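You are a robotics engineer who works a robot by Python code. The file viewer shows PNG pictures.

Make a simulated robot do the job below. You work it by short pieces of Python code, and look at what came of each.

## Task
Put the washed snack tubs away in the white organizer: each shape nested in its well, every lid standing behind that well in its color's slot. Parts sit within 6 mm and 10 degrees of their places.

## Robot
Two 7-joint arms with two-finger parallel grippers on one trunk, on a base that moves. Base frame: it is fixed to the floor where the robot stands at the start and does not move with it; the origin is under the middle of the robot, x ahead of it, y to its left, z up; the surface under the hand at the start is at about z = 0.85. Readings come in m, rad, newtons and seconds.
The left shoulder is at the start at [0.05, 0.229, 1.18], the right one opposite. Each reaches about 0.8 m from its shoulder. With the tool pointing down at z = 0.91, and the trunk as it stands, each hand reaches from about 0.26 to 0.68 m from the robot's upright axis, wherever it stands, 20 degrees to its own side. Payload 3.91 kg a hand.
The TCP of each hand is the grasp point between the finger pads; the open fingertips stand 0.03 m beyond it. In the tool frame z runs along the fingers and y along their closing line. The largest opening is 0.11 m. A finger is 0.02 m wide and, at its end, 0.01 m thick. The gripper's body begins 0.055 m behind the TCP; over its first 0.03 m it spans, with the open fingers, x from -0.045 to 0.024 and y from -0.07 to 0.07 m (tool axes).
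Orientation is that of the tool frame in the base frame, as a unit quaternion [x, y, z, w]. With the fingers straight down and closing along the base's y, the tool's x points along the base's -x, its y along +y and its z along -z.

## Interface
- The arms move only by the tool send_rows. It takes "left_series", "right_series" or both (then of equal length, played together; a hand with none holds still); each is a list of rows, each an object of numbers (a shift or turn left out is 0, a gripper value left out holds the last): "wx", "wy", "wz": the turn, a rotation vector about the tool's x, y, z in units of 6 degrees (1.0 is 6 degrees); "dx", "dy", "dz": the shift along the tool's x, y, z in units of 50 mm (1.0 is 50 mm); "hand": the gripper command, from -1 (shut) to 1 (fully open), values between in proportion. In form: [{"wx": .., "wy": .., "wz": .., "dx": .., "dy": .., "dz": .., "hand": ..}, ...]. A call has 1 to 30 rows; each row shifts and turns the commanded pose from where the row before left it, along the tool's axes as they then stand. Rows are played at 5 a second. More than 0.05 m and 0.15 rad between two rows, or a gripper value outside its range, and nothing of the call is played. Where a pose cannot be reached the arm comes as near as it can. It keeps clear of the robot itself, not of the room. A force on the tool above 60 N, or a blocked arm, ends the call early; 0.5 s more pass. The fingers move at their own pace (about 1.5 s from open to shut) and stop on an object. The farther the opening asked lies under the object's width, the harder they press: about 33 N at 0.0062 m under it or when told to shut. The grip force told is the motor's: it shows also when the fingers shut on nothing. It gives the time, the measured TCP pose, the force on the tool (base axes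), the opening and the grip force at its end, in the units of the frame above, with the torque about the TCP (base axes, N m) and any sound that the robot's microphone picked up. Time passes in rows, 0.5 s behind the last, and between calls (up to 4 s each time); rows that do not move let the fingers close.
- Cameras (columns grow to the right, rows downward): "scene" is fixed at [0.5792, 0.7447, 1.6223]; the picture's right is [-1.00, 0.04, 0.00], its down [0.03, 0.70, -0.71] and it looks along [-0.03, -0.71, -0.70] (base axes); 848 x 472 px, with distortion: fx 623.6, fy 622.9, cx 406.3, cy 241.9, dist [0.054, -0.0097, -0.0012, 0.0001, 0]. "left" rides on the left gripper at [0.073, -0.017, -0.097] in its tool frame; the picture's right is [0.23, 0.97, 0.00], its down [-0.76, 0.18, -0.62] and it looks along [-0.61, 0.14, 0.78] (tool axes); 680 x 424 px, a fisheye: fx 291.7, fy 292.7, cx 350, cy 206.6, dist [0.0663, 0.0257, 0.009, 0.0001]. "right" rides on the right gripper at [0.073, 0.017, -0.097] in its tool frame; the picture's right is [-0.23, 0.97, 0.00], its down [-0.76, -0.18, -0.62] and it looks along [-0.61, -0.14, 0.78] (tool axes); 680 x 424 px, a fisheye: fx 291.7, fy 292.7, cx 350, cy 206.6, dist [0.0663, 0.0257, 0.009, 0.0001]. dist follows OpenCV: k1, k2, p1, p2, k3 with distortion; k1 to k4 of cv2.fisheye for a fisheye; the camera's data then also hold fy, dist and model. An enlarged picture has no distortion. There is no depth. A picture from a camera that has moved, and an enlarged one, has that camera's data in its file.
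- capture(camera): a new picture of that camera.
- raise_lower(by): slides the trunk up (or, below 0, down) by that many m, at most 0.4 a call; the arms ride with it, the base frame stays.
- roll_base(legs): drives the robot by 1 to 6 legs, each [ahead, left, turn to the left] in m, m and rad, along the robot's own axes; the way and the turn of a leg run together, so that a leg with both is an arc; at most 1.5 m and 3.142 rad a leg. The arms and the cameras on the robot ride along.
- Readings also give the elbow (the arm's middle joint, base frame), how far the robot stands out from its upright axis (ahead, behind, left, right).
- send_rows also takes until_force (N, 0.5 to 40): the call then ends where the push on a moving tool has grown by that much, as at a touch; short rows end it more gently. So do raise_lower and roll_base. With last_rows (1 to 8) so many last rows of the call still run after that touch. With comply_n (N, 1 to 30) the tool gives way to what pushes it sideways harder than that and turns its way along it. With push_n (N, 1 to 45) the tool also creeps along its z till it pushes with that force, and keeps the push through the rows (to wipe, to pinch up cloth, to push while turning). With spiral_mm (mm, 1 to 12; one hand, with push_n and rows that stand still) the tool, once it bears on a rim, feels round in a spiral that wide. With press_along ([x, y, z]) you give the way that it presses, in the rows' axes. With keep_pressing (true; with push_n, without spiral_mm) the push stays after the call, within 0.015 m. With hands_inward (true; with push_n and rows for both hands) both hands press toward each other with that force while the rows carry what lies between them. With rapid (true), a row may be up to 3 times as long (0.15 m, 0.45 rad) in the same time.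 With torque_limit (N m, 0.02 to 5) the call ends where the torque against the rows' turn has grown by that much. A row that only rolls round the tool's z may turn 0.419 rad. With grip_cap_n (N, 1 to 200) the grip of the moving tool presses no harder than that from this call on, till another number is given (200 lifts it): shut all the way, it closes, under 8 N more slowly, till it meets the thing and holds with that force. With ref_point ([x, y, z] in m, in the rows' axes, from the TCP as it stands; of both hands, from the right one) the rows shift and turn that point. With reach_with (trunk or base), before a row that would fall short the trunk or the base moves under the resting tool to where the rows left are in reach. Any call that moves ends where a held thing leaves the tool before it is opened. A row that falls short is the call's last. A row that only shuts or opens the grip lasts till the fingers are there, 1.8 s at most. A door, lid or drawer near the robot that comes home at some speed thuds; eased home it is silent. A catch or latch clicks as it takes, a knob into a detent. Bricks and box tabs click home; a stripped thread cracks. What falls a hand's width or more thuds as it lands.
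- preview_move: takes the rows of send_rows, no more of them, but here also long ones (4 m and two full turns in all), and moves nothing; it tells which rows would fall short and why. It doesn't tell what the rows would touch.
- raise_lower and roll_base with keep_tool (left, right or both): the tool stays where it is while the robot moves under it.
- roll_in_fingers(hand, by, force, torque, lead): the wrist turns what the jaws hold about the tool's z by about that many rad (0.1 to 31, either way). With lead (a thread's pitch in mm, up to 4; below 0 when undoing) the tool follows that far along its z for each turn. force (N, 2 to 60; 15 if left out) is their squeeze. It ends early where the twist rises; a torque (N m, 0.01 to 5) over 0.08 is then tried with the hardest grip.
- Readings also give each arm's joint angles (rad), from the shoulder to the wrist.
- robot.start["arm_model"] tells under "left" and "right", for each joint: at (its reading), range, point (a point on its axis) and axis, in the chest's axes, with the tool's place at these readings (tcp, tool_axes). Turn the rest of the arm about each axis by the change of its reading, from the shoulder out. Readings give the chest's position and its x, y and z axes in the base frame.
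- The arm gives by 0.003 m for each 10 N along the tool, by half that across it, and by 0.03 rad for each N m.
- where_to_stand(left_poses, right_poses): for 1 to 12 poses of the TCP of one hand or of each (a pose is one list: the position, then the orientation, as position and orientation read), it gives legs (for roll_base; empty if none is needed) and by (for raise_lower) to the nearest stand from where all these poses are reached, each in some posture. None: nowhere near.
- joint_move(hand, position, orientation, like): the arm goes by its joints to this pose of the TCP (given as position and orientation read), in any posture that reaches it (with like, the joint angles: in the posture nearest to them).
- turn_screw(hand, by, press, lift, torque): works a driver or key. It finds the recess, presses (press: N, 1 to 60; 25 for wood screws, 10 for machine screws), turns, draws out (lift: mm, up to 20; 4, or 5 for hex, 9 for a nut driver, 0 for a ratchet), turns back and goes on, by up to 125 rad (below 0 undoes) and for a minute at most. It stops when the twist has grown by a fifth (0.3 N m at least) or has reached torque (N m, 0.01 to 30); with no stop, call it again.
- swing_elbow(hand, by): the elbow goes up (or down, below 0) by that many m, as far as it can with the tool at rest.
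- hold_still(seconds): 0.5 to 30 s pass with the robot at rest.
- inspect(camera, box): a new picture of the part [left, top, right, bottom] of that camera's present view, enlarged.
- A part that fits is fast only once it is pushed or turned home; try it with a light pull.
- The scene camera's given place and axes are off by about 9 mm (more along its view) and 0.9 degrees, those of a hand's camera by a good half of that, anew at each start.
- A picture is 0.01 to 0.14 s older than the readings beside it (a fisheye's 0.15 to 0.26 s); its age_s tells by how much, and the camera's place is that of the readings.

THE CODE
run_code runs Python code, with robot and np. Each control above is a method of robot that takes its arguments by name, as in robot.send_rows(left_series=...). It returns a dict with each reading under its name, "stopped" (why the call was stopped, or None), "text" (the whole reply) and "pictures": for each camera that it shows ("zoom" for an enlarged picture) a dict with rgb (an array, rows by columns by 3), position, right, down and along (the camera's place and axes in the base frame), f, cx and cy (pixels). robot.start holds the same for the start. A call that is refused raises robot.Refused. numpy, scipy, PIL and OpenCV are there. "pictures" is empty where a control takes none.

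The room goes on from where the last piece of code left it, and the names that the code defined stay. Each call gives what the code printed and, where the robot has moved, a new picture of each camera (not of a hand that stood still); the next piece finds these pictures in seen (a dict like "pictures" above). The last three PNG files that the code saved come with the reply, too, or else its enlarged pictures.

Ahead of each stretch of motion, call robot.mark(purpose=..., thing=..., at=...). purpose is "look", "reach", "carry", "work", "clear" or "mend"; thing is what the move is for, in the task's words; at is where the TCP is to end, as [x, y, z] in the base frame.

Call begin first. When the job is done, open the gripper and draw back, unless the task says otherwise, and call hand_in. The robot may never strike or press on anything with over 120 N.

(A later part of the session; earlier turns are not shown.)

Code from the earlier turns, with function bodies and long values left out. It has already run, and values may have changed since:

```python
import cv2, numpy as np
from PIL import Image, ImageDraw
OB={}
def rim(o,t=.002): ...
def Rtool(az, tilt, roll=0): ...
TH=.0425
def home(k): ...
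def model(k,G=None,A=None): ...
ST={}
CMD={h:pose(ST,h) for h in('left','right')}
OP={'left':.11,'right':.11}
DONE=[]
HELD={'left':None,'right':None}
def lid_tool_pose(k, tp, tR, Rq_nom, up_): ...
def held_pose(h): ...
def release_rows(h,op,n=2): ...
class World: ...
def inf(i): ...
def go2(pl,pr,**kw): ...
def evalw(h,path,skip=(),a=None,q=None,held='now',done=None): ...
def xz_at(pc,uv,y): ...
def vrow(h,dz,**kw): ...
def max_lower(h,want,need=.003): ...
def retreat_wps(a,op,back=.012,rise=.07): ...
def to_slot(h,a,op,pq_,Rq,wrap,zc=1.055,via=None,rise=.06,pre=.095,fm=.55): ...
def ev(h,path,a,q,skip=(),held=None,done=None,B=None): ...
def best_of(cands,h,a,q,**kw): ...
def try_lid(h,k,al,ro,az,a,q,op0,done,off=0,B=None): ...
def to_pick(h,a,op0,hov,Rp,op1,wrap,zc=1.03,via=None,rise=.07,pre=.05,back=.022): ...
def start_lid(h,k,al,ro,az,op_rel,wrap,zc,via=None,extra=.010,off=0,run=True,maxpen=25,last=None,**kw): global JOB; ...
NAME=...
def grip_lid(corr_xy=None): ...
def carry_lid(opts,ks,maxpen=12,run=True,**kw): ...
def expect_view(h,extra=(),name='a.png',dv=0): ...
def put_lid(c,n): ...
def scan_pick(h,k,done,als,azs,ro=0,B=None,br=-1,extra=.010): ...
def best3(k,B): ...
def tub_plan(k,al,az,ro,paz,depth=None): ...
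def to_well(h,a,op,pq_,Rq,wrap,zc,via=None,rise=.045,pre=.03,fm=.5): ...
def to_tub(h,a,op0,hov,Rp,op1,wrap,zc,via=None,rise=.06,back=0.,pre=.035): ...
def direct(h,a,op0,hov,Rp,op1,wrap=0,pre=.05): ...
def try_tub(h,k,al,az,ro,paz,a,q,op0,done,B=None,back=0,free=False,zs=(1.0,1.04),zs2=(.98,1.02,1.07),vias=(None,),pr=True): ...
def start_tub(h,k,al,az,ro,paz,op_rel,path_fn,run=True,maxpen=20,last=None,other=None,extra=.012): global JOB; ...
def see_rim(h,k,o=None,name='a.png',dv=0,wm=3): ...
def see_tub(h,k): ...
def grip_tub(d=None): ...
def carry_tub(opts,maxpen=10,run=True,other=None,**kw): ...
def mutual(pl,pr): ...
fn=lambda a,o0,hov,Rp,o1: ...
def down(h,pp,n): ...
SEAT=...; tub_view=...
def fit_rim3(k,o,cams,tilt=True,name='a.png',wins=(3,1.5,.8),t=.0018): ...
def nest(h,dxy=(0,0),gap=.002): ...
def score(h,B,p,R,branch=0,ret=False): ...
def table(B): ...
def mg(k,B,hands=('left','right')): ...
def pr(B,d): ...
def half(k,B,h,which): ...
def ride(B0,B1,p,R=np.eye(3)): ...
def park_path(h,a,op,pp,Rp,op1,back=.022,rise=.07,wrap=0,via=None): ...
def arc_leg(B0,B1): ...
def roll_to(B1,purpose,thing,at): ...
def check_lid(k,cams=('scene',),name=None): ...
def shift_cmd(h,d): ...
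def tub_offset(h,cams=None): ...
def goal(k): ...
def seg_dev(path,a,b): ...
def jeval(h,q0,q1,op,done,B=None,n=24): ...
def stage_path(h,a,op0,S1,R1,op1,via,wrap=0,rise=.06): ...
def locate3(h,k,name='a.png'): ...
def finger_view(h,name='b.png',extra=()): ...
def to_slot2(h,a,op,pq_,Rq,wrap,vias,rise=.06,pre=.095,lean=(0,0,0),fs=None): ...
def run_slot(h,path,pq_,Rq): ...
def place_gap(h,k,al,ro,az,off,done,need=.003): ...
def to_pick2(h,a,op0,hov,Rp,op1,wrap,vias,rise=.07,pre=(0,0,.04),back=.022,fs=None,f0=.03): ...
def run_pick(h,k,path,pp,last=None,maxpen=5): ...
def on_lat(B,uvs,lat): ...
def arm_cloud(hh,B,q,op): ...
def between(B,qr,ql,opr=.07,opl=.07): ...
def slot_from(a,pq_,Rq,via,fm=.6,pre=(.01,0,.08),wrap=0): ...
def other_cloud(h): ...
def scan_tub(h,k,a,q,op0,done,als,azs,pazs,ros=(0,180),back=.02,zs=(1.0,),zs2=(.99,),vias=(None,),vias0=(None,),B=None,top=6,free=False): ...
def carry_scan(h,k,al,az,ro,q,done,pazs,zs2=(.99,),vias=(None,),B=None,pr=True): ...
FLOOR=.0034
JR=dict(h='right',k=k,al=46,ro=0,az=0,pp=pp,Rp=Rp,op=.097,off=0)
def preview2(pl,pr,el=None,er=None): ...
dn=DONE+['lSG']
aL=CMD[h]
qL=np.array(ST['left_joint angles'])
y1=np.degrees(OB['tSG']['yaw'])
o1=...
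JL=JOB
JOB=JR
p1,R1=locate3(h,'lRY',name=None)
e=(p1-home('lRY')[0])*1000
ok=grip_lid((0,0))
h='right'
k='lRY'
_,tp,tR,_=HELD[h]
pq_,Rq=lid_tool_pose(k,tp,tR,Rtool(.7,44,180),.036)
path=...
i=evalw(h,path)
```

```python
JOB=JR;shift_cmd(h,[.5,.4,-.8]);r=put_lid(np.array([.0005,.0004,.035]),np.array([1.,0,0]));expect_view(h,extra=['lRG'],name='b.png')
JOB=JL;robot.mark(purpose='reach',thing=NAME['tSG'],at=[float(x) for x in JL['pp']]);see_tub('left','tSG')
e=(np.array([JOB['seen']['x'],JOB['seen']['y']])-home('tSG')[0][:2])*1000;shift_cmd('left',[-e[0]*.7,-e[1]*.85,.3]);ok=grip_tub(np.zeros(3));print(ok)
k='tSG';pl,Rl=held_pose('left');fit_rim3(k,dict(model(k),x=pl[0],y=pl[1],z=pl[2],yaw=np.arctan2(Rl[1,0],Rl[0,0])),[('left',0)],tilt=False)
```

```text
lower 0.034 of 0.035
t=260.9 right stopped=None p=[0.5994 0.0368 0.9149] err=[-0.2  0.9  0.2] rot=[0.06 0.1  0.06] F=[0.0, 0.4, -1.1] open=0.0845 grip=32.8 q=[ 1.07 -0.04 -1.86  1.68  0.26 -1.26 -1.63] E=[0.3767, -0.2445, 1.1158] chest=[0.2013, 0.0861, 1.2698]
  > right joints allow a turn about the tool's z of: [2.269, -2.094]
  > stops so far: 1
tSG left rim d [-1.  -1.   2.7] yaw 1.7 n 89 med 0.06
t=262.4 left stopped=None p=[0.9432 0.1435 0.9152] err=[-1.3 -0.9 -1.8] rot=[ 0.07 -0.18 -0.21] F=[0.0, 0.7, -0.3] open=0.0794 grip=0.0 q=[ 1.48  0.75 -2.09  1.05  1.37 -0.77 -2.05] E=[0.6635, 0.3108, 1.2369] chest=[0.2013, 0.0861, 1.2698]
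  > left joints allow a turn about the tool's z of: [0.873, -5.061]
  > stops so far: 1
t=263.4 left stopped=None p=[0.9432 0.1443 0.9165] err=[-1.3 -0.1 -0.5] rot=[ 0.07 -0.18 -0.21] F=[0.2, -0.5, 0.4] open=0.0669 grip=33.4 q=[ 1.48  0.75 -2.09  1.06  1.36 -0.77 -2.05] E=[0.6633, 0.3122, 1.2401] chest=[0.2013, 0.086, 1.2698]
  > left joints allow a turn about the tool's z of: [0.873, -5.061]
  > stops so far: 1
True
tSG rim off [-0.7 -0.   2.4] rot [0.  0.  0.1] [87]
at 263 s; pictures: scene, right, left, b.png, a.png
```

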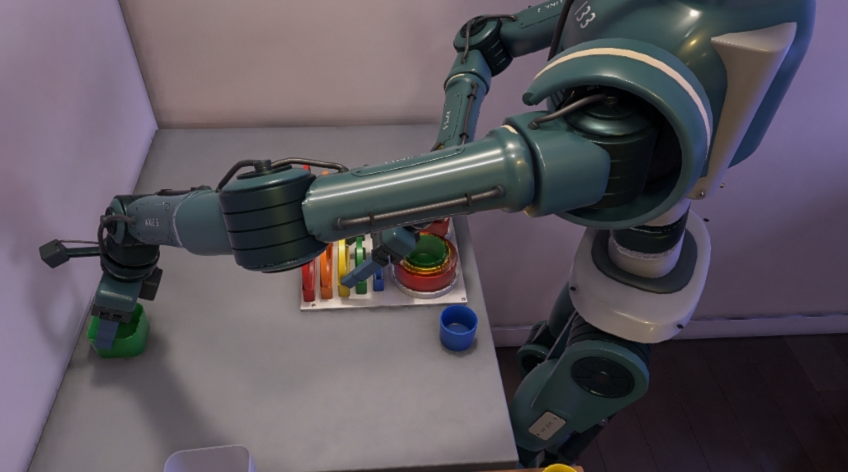

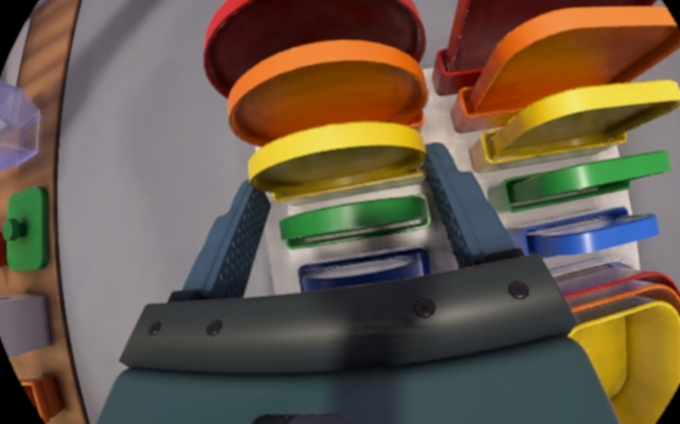

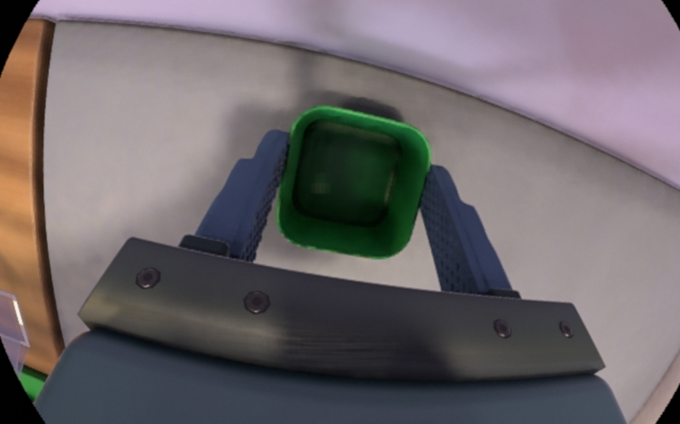

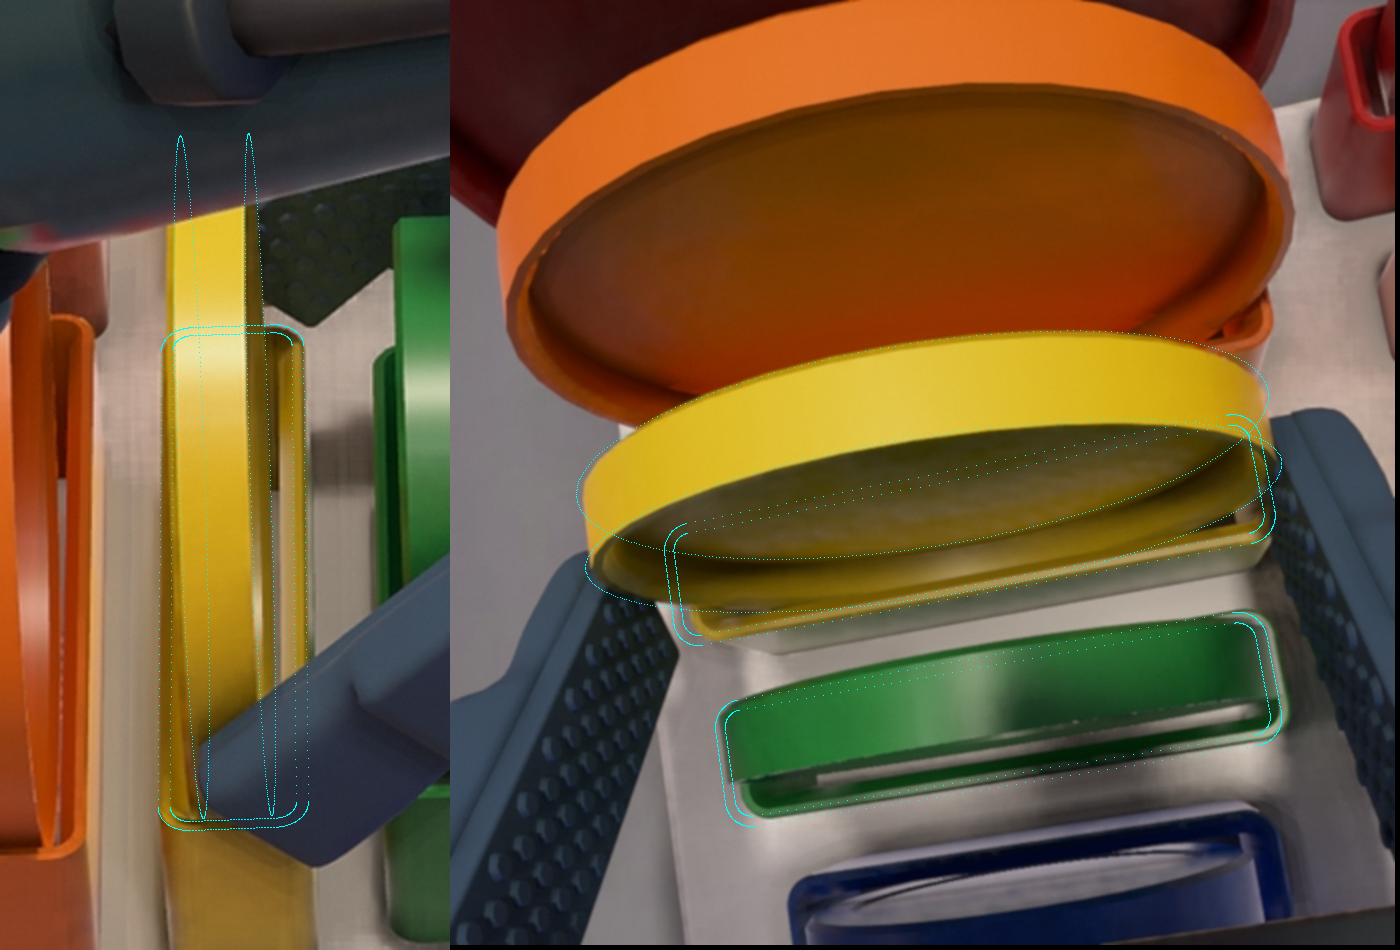

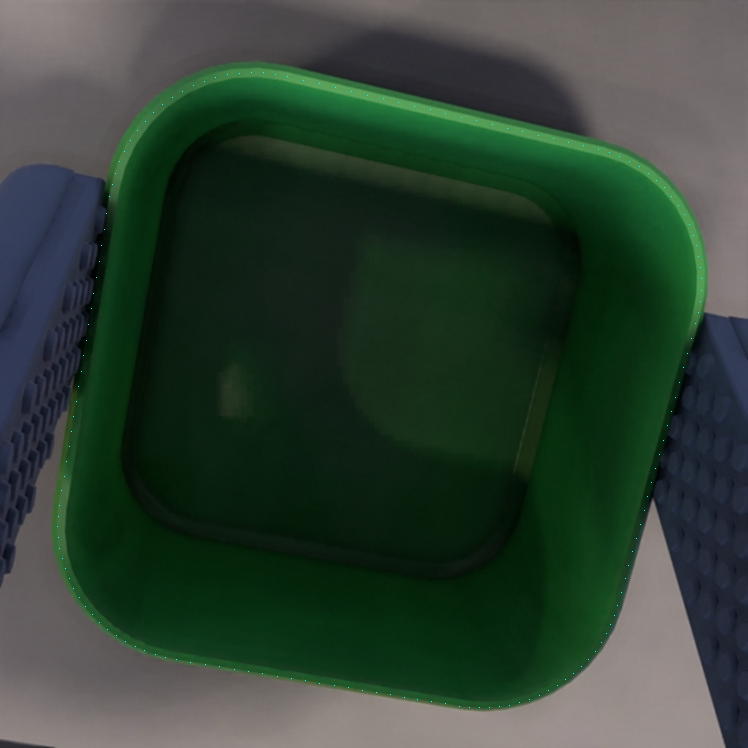

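```python
k,tp,tR,w_=HELD['left'];HELD['left']=(k,tp+CMD['left'][1].T@np.array([-.0006,0,.002]),tR,w_)
HELD['right']=None;dn=DONE+['lRY'];a=CMD['right'];q0=np.array(ST['right_joint angles'])
SEAT['tRG']['x']+=.001;SEAT['tRG']['y']+=.001;SEAT['tRG']['z']=goal('tRG')[0][2]
print('right');oR=scan_tub('right','tRB',a,q0,.094,dn,(15,30),(30,60,90,120,150),(45,75,105,135),back=.022,zs=(1.02,),zs2=(.99,),top=4)
NO_OTHER=True;print('left chain')
o=[x for x in o1 if x[1][0]==25 and x[1][2]==180 and x[1][3]==0][0];y2=np.degrees(OB['tSB']['yaw'])
o2=scan_tub('left','tSB',o[4],o[5],.08,dn+['tSG'],(0,12),(y2,y2-90,y2+90),(0,-90,90),back=0,zs=(1.05,),zs2=(1.05,1.07),top=4)
o3=scan_tub('left','tRB',o2[0][4],o2[0][5],.068,dn+['tSG','tSB'],(0,15,30),(45,90,135,180),(45,90,135,180),back=0,zs=(1.0,),zs2=(.99,),top=4);NO_OTHER=False
```

```text
right
16.0 tRB right (30, 120, 0, 135) 
      n=18 pen=0.8 clr=[4.0, 40.0, 191.0] mg=0.2 q4=1.56 ey=-0.26 q=[0.72, -0.18, -1.41, 1.56, 1.16, -1.53, -1.01] opt=(0, 1.02, None) 
      n=9 pen=4.4 clr=[40.0, 4.0, 192.0] mg=0.22 q4=1.54 ey=-0.258 q=[1.01, 0.02, -1.33, 1.57, 1.52, -1.68, -1.39] opt=(0, 0.99, None)
16.3 tRB right (30, 120, 0, 105) 
      n=18 pen=0.8 clr=[4.0, 40.0, 191.0] mg=0.2 q4=1.56 ey=-0.26 q=[0.72, -0.18, -1.41, 1.56, 1.16, -1.53, -1.01] opt=(0, 1.02, None) 
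      n=9 pen=4.7 clr=[40.0, 4.0, 197.0] mg=0.22 q4=1.54 ey=-0.271 q=[0.82, 0.12, -1.19, 1.79, 1.29, -1.6, -0.9] opt=(0, 0.99, None)
16.9 tRB right (30, 90, 0, 75) 
      n=20 pen=0.7 clr=[4.0, 40.0, 205.0] mg=0.27 q4=1.7 ey=-0.261 q=[0.51, -0.1, -1.34, 1.78, 0.79, -1.51, -0.53] opt=(0, 1.02, None) 
      n=9 pen=4.6 clr=[40.0, 4.0, 243.0] mg=0.3 q4=1.76 ey=-0.254 q=[0.61, 0.15, -1.08, 2.0, 0.93, -1.61, -0.43] opt=(0, 0.99, None)
16.9 tRB right (30, 90, 0, 105) 
      n=20 pen=0.7 clr=[4.0, 40.0, 205.0] mg=0.27 q4=1.7 ey=-0.261 q=[0.51, -0.1, -1.34, 1.78, 0.79, -1.51, -0.53] opt=(0, 1.02, None) 
      n=9 pen=4.6 clr=[40.0, 4.0, 239.0] mg=0.3 q4=1.76 ey=-0.262 q=[0.78, 0.1, -1.14, 1.79, 1.25, -1.65, -0.92] opt=(0, 0.99, None)
left chain
113.3 tSB left (0, np.float64(4.7), 0, 0) 
      n=29 pen=0.1 clr=[6.0, 40.0, 7411.0] mg=0.35 q4=0.91 ey=0.075 q=[1.37, 0.2, -1.71, 0.91, 1.52, -1.31, 1.35] opt=(1, 1.05, None) 
      n=13 pen=96.4 clr=[22.0, 1.0, 7406.0] mg=0.5 q4=0.89 ey=0.141 q=[1.47, 0.26, -1.77, 1.91, 1.4, -1.39, 2.22] opt=(0, 1.07, None)
114.7 tSB left (0, np.float64(4.7), 0, -90) 
      n=29 pen=0.1 clr=[6.0, 40.0, 7411.0] mg=0.35 q4=0.91 ey=0.075 q=[1.37, 0.2, -1.71, 0.91, 1.52, -1.31, 1.35] opt=(1, 1.05, None) 
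      n=18 pen=95.8 clr=[27.0, 1.0, 7406.0] mg=0.5 q4=0.89 ey=0.141 q=[1.47, 0.26, -1.77, 1.91, 1.4, -1.39, 0.65] opt=(0, 1.07, None)
114.8 tSB left (12, np.float64(4.7), 0, -90) 
      n=29 pen=0.1 clr=[6.0, 40.0, 7416.0] mg=0.35 q4=1.09 ey=0.075 q=[1.36, 0.23, -1.72, 1.09, 1.26, -1.29, 1.56] opt=(1, 1.05, None) 
      n=18 pen=95.9 clr=[15.0, 1.0, 7391.0] mg=0.44 q4=1.07 ey=0.151 q=[1.44, 0.37, -1.78, 2.06, 1.21, -1.24, 0.72] opt=(0, 1.07, None)
115.9 tSB left (12, np.float64(4.7), 0, 0) 
      n=29 pen=0.1 clr=[6.0, 40.0, 7416.0] mg=0.35 q4=1.09 ey=0.075 q=[1.36, 0.23, -1.72, 1.09, 1.26, -1.29, 1.56] opt=(1, 1.05, None) 
      n=13 pen=99.0 clr=[15.0, 1.0, 7416.0] mg=0.38 q4=1.07 ey=0.138 q=[1.44, 0.18, -1.77, 1.96, 1.21, -1.56, 2.35] opt=(0, 1.07, None)
13.6 tRB left (30, 135, 180, 135) 
      n=13 pen=0.1 clr=[6.0, 40.0, 7342.0] mg=0.16 q4=1.87 ey=0.157 q=[1.3, 0.85, -1.98, 2.29, 1.52, -1.42, 1.19] opt=(0, 1.0, None) 
      n=9 pen=4.7 clr=[40.0, 4.0, 7345.0] mg=0.2 q4=1.94 ey=0.238 q=[1.42, 0.51, -1.79, 1.94, 1.83, -1.55, 1.16] opt=(0, 0.99, None)
15.3 tRB left (30, 180, 180, 180) 
      n=12 pen=1.9 clr=[6.0, 40.0, 7307.0] mg=0.09 q4=1.87 ey=0.157 q=[1.21, 1.17, -1.9, 2.34, 1.54, -1.14, 1.61] opt=(0, 1.0, None) 
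      n=9 pen=5.0 clr=[38.0, 4.0, 7308.0] mg=0.13 q4=2.08 ey=0.322 q=[1.35, 0.78, -1.73, 2.08, 1.8, -1.25, 1.74] opt=(0, 0.99, None)
16.9 tRB left (30, 90, 180, 90) 
      n=18 pen=1.4 clr=[6.0, 40.0, 7386.0] mg=0.11 q4=1.87 ey=0.157 q=[1.4, 0.52, -2.14, 2.34, 1.39, -1.57, 0.85] opt=(0, 1.0, None) 
      n=9 pen=4.7 clr=[40.0, 4.0, 7393.0] mg=0.15 q4=1.97 ey=0.163 q=[1.56, 0.27, -1.95, 1.97, 1.73, -1.64, 0.65] opt=(0, 0.99, None)
21.2 tRB left (30, 135, 180, 180) 
      n=13 pen=0.1 clr=[6.0, 40.0, 7342.0] mg=0.16 q4=1.87 ey=0.157 q=[1.3, 0.85, -1.98, 2.29, 1.52, -1.42, 1.19] opt=(0, 1.0, None) 
      n=11 pen=11.5 clr=[40.0, 4.0, 7336.0] mg=0.19 q4=2.08 ey=0.321 q=[1.38, 0.78, -1.76, 2.08, 1.82, -1.23, 1.73] opt=(0, 0.99, None)
at 263 s; pictures: none, as the robot has not moved
```

```python
DONE.append('lRY');h='right'
start_tub(h,'tRB',30,95,0,90,.094,lambda a,op0,hov,Rp,op1:to_tub(h,a,op0,hov,Rp,op1,0,1.01,back=.022,rise=.065),last=NAME['lRY'],maxpen=8);JR=JOB
finger_view(h,extra=[rim(model('tRB'),.0018)[0]])
```

```text
n=21 pen=0.8 clr=[4.0, 40.0, 209.0] mg=0.26 q4=1.68 ey=-0.261 q=[0.54, -0.11, -1.34, 1.75, 0.85, -1.52, -0.62]
   hand [3, 4, 8, 23, 32, 35, 40, 40, 40, 40, 40, 40, 40, 40, 40, 40, 40, 40, 36, 20, 13]
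preview: every row is in reach 
t=268.4 right stopped=None p=[0.4524 0.1584 0.9369] err=[-0.4  1.7  0.3] rot=[ 0.04 -0.    0.04] F=[0.1, 0.6, 0.0] open=0.0691 grip=0.1 q=[ 0.49 -0.13 -1.3   1.75  0.81 -1.56 -0.65] E=[0.2884, -0.16, 1.0013] chest=[0.2013, 0.086, 1.2693]
  > right joints allow a turn about the tool's z of: [0.0, -2.618]
  > stops so far: 1
tRB right rim d [-0.4  1.  -1.5]  n 47 med 0.05
at 268 s; pictures: scene, right, a.png, b.png
```

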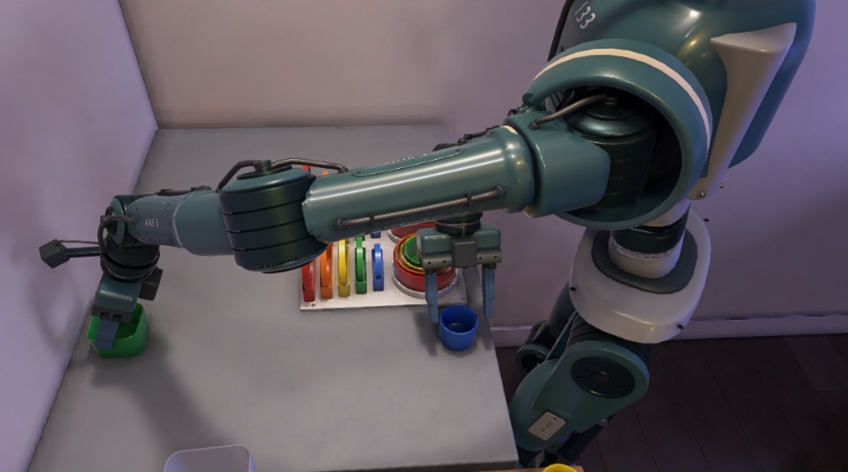

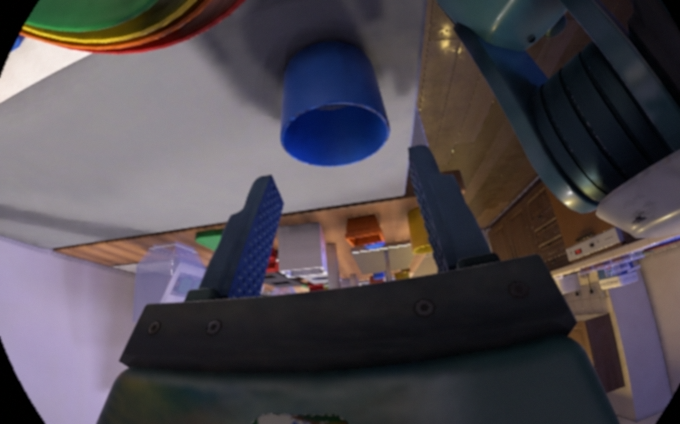

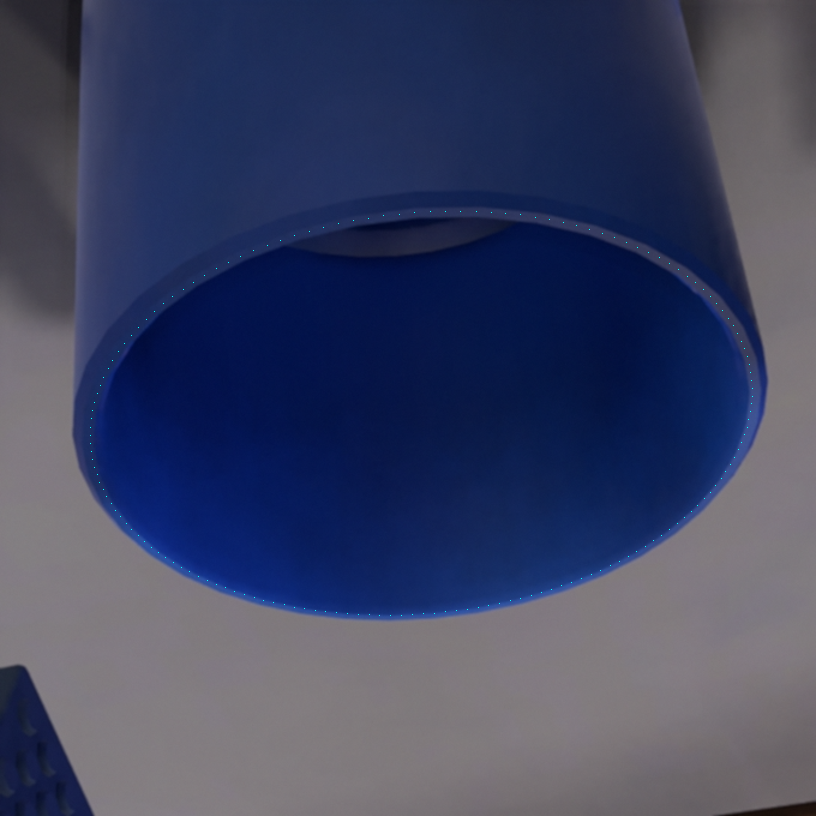

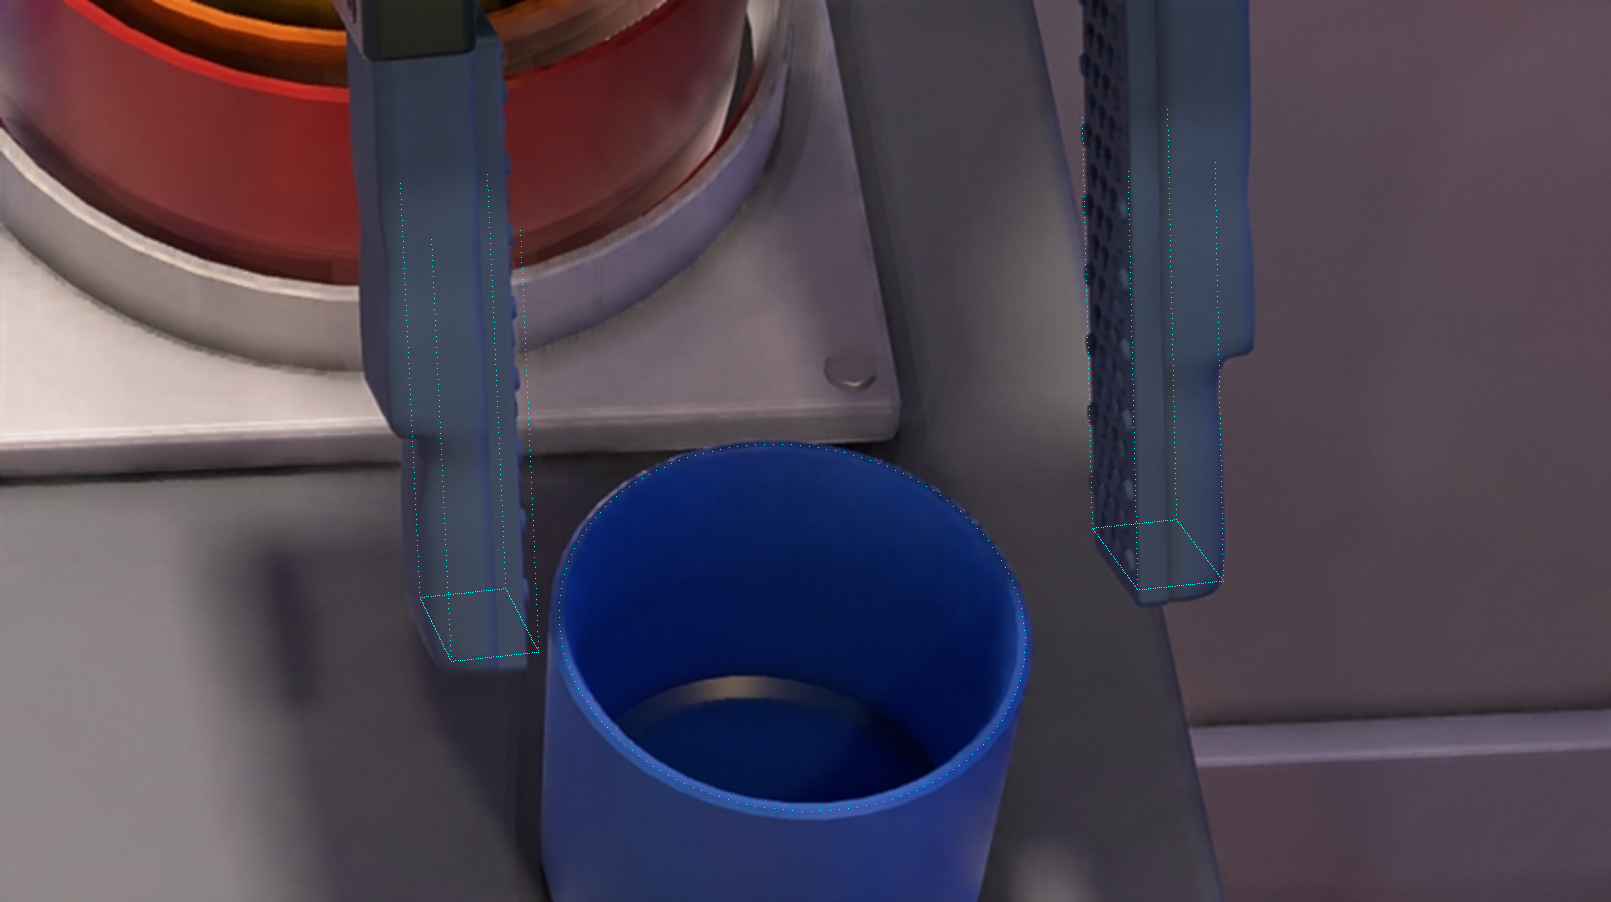

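```python
shift_cmd(h,[.4,1.0,0]);ok=grip_tub(np.zeros(3));print(ok)
if ok:
    JOB['Rq']=Rtool(97,30,0);ok=carry_tub([(0,1.005,None)],maxpen=8,rise=.06,pre=.015)
    if ok: tub_view('right')
```

```text
t=269.8 right stopped=None p=[0.4525 0.1565 0.918 ] err=[-0.3 -0.2  1.4] rot=[ 0.04 -0.    0.04] F=[0.5, 0.3, -0.7] open=0.0691 grip=0.2 q=[ 0.47 -0.11 -1.32  1.72  0.8  -1.51 -0.68] E=[0.2796, -0.1633, 0.9996] chest=[0.2013, 0.0861, 1.2693]
  > right joints allow a turn about the tool's z of: [0.175, -2.618]
  > stops so far: 1
t=270.8 right stopped=None p=[0.4524 0.1565 0.918 ] err=[-0.4 -0.2  1.4] rot=[ 0.05 -0.16 -0.01] F=[0.9, -0.7, 0.2] open=0.0545 grip=32.9 q=[ 0.47 -0.11 -1.32  1.72  0.8  -1.51 -0.68] E=[0.2796, -0.1633, 0.9996] chest=[0.2012, 0.0861, 1.2693]
  > right joints allow a turn about the tool's z of: [0.175, -2.618]
  > stops so far: 1
True
n=8 pen=0.0 clr=[39.0, 4.0, 230.0] mg=0.26 q4=1.73 ey=-0.256 q=[0.7, 0.11, -1.09, 1.85, 1.15, -1.66, -0.79] opt=(0, 1.005, None)
preview: every row is in reach 
t=272.8 right stopped=None p=[0.491  0.0287 0.9869] err=[-0.8  0.4 -1.6] rot=[ 0.07 -0.21  0.08] F=[0.3, 0.3, 0.2] open=0.0545 grip=32.9 q=[ 0.66  0.09 -1.05  1.86  1.1  -1.7  -0.81] E=[0.2945, -0.2486, 1.0327] chest=[0.2013, 0.0861, 1.2699]
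  > right joints allow a turn about the tool's z of: [2.094, -2.269]
  > stops so far: 1
at 273 s; pictures: scene, right, a.png
```

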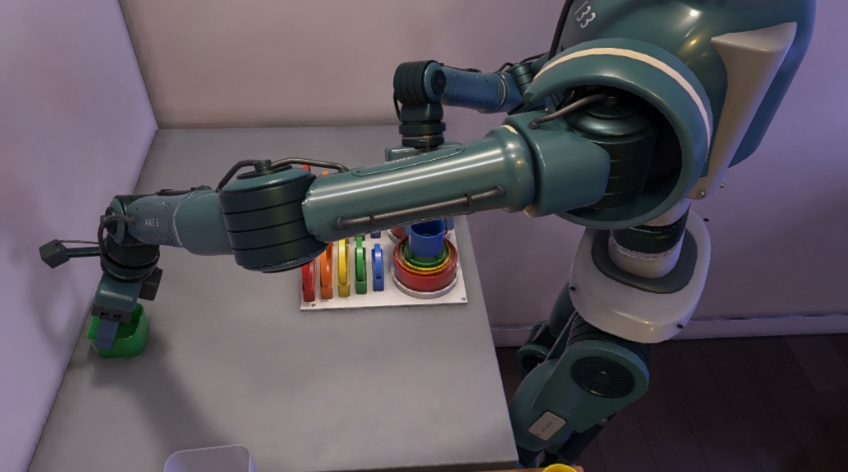

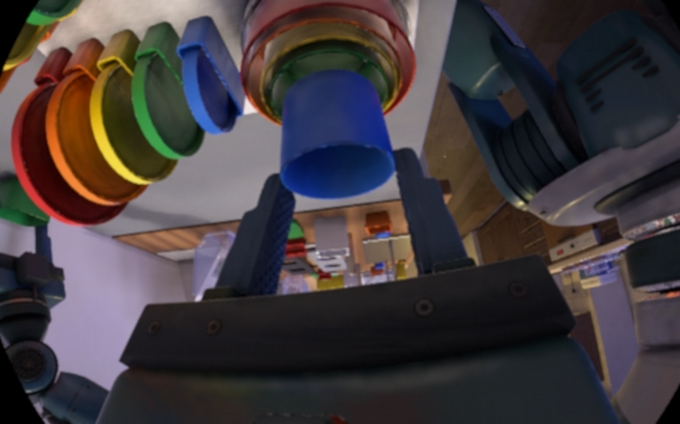

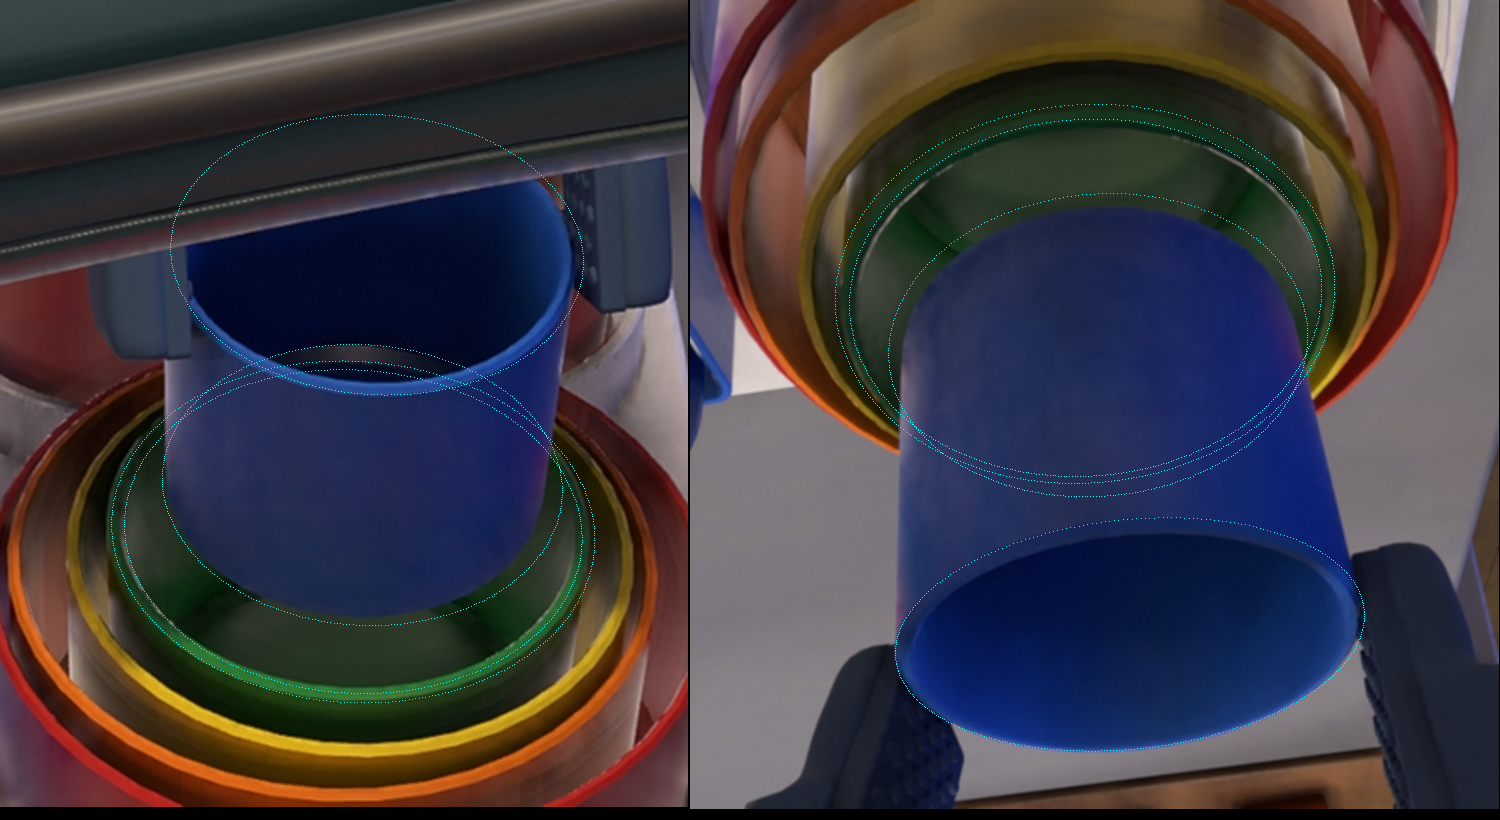

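```python
shift_cmd(h,[0,0,-.8]);r=nest('right',(.0004,.0006));tub_view('right')
HELD['right']=None;dn=DONE+['tRB'];a=CMD['right'];q0=np.array(ST['right_joint angles']);NO_OTHER=True
_,tp,tR,_=HELD['left'];RqL=JL['Rq'];pqL=goal('tSG')[0]+[0,0,TH-FLOOR+.009]-RqL@tp
pL,iL=best_of([((zc,v),to_well('left',CMD['left'],OP['left'],pqL,RqL,0,zc,v,rise=.06,pre=.04)) for zc in(1.06,1.08) for v in(None,(.70,.04))],'left',CMD['left'],np.array(ST['left_joint angles']),held=HELD['left'],done=dn);print(inf(iL))
for pk,Rk in(((.50,-.29,1.02),Rtool(20,20,0)),((.52,-.30,1.0),Rtool(0,25,0)),((.58,-.30,1.02),Rtool(10,30,0)),((.47,-.29,1.0),Rtool(40,15,0)),((.6,-.31,1.0),Rtool(0,35,0))):
    pR=release_rows('right',.069)+park_path('right',a,.069,pk,Rk,.11,back=0,rise=.055,via=np.array([.5,-.12,1.01]));pen,i=ev('right',pR,a,q0,done=dn);print(pk,inf(i),end=' ');mutual(pL,pR)
NO_OTHER=False
```

```text
lower 0.0411
t=275.0 right stopped=None p=[0.4908 0.029  0.9476] err=[-1.4  0.1  1. ] rot=[ 0.07 -0.21  0.08] F=[0.3, -1.0, -0.1] open=0.0545 grip=33.1 q=[ 0.61  0.12 -1.09  1.8   1.06 -1.61 -0.88] E=[0.2806, -0.2428, 1.0192] chest=[0.2013, 0.086, 1.2699]
  > right joints allow a turn about the tool's z of: [1.92, -2.269]
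  > stops so far: 1
n=19 pen=0.0 clr=[26.0, 6.0, 7284.0] mg=0.37 q4=1.06 ey=0.087 q=[1.63, -0.0, -2.0, 1.97, 1.21, -1.52, -0.56] opt=(1.06, (0.7, 0.04))
(0.5, -0.29, 1.02) n=15 pen=507.5 clr=[-17.0, 40.0, 7740.0] mg=0.29 q4=1.79 ey=-0.391 q=[0.68, 0.74, -0.69, 2.0, 1.05, -1.61, -0.0] mutual 0.077 right elbow y -0.391
(0.52, -0.3, 1.0) n=17 pen=311.9 clr=[-0.0, 40.0, 7740.0] mg=0.29 q4=1.79 ey=-0.374 q=[0.59, 0.69, -0.67, 2.0, 0.82, -1.53, 0.3] mutual 0.084 right elbow y -0.374
(0.58, -0.3, 1.02) n=16 pen=49.5 clr=[2.0, 40.0, 7742.0] mg=0.31 q4=1.79 ey=-0.359 q=[0.68, 0.54, -0.62, 1.81, 0.85, -1.49, 0.03] mutual 0.099 right elbow y -0.359
(0.47, -0.29, 1.0) n=13 pen=579.5 clr=[-27.0, 40.0, 7741.0] mg=0.27 q4=1.79 ey=-0.401 q=[0.69, 0.82, -0.76, 1.99, 1.17, -1.61, -0.35] mutual 0.086 right elbow y -0.401
(0.6, -0.31, 1.0) n=17 pen=0.1 clr=[2.0, 40.0, 7741.0] mg=0.31 q4=1.77 ey=-0.346 q=[0.61, 0.49, -0.61, 1.77, 0.68, -1.37, 0.16] mutual 0.095 right elbow y -0.346
at 275 s; pictures: scene, right, a.png
```

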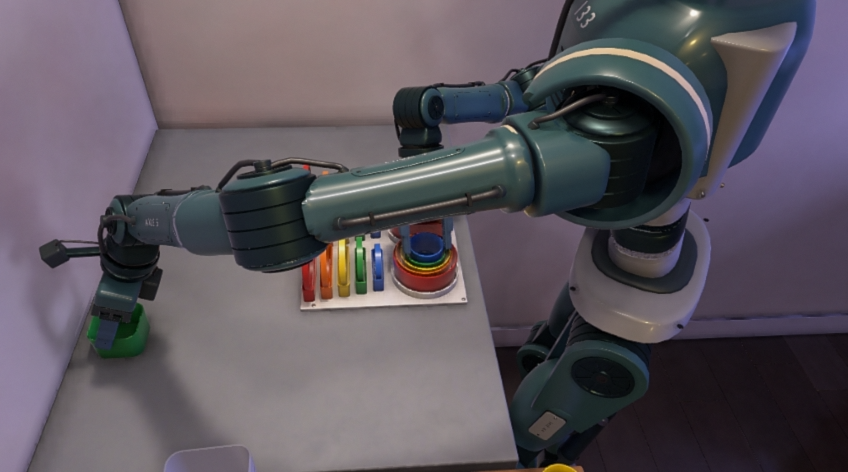

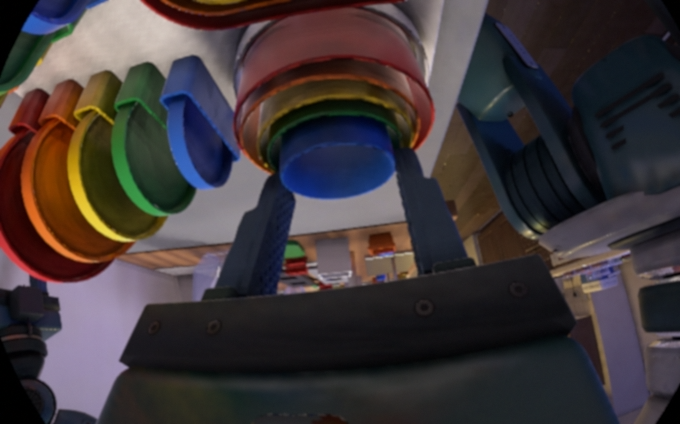

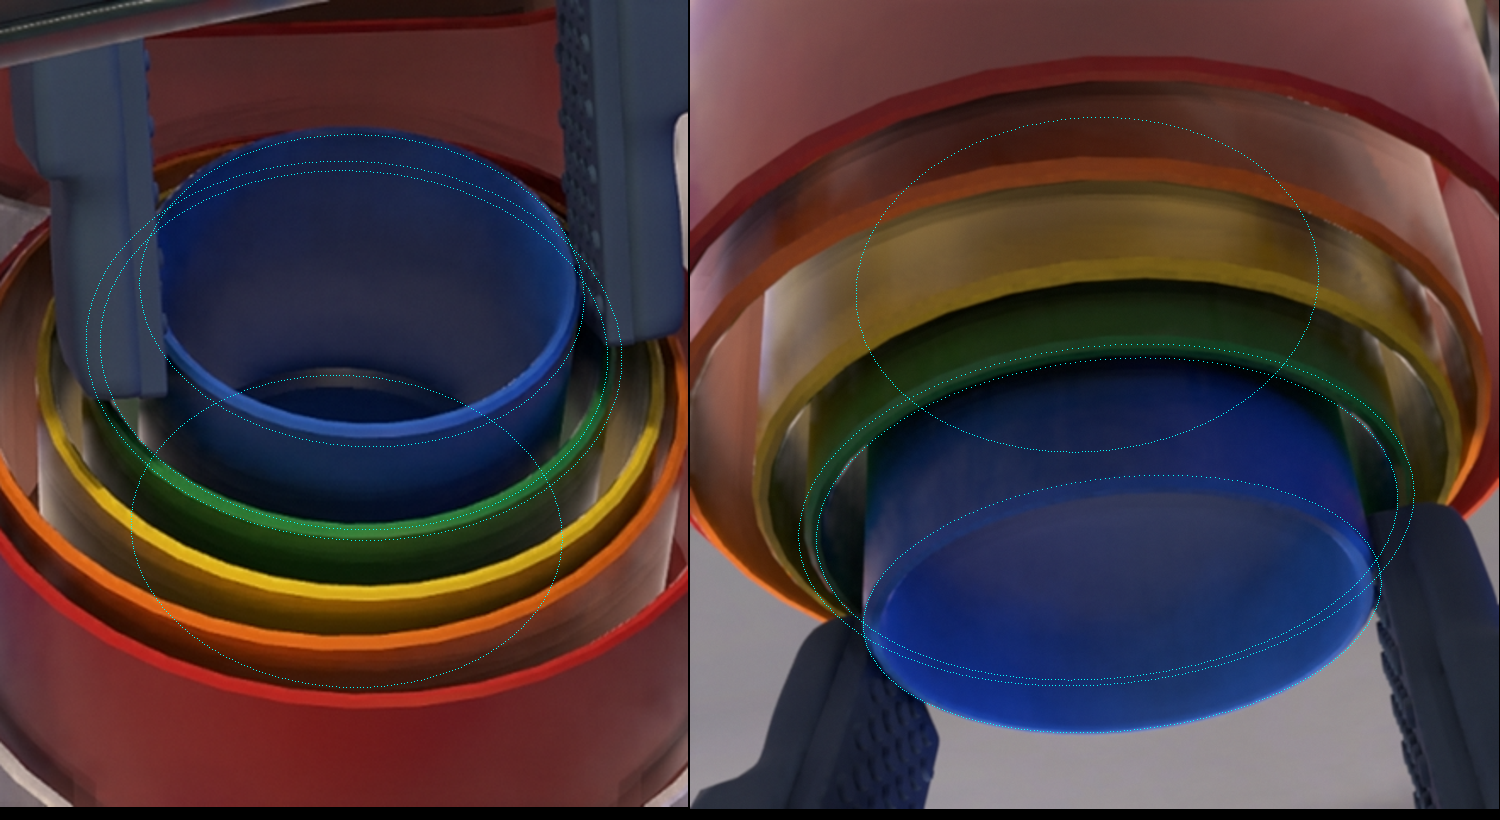

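```python
DONE.append('tRB');NO_OTHER=True;pk=np.array([.615,-.315,1.0])
pR=release_rows('right',.069)+park_path('right',a,.069,pk,Rtool(5,35,0),.11,back=0,rise=.055,via=np.array([.51,-.13,1.01]));iR=evalw('right',pR);NO_OTHER=False
pL2=pL+[pL[-1]];m=mutual(pL2,pR)
if m>.06 and iR['pen']<5 and preview2(pL2,pR,(pqL-[0,0,.042],RqL,0)):
    robot.mark(purpose='clear',thing=NAME['tRB'],at=pk.tolist());robot.mark(purpose='carry',thing=NAME['tSG'],at=[float(x) for x in pqL-[0,0,.042]]);r=go2(pL2,pR);JOB=JL
    if not r['stopped']: tub_view('left');d,a_,b_=tub_offset('left')
```

```text
n=17 pen=0.1 clr=[2.0, 40.0, 7742.0] mg=0.32 q4=1.68 ey=-0.345 q=[0.65, 0.47, -0.6, 1.68, 0.75, -1.35, 0.02]
   hand [2, 7, 25, 40, 40, 40, 40, 40, 40, 40, 40, 40, 40, 40, 40, 40, 40]
mutual 0.106 right elbow y -0.345
preview: every row is in reach
t=279.2 left stopped=None p=[ 0.4883 -0.0886  0.9849] err=[-1.3  1.1  0.4] rot=[ 0.01  0.04 -0.23] F=[0.5, 0.6, -0.2] open=0.0669 grip=32.8 q=[ 1.64 -0.   -2.    1.98  1.22 -1.51 -0.56] E=[0.6163, 0.0858, 1.2833] chest=[0.2012, 0.0868, 1.2676]
  > left joints allow a turn about the tool's z of: [2.443, -3.84]
  > right joints allow a turn about the tool's z of: [3.316, -3.316]
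  > stops so far: 1
t=279.2 right stopped=None p=[ 0.6131 -0.3153  1.0019] err=[-1.9 -0.3  1.9] rot=[ 0.12 -0.05 -0.04] F=[0.5, -0.5, -0.4] open=0.1083 grip=0.0 q=[ 0.61  0.4  -0.51  1.69  0.7  -1.41 -0.04] E=[0.2281, -0.324, 1.0403] chest=[0.2012, 0.0868, 1.2676]
  > left joints allow a turn about the tool's z of: [2.443, -3.84]
  > right joints allow a turn about the tool's z of: [3.316, -3.316]
  > stops so far: 1
tSG rim off [-0.2  0.4  0.7] rot [0.  0.  0.1] [73]
tSY rim off [ 0.5 -0.3  0.4] rot [ 0.  -0.  -0.1] [18]
hand camera: move by [-0.3 -0.7] height err 0.4 yaw -0.2
at 279 s; pictures: scene, right, left, a.png, b.png
```

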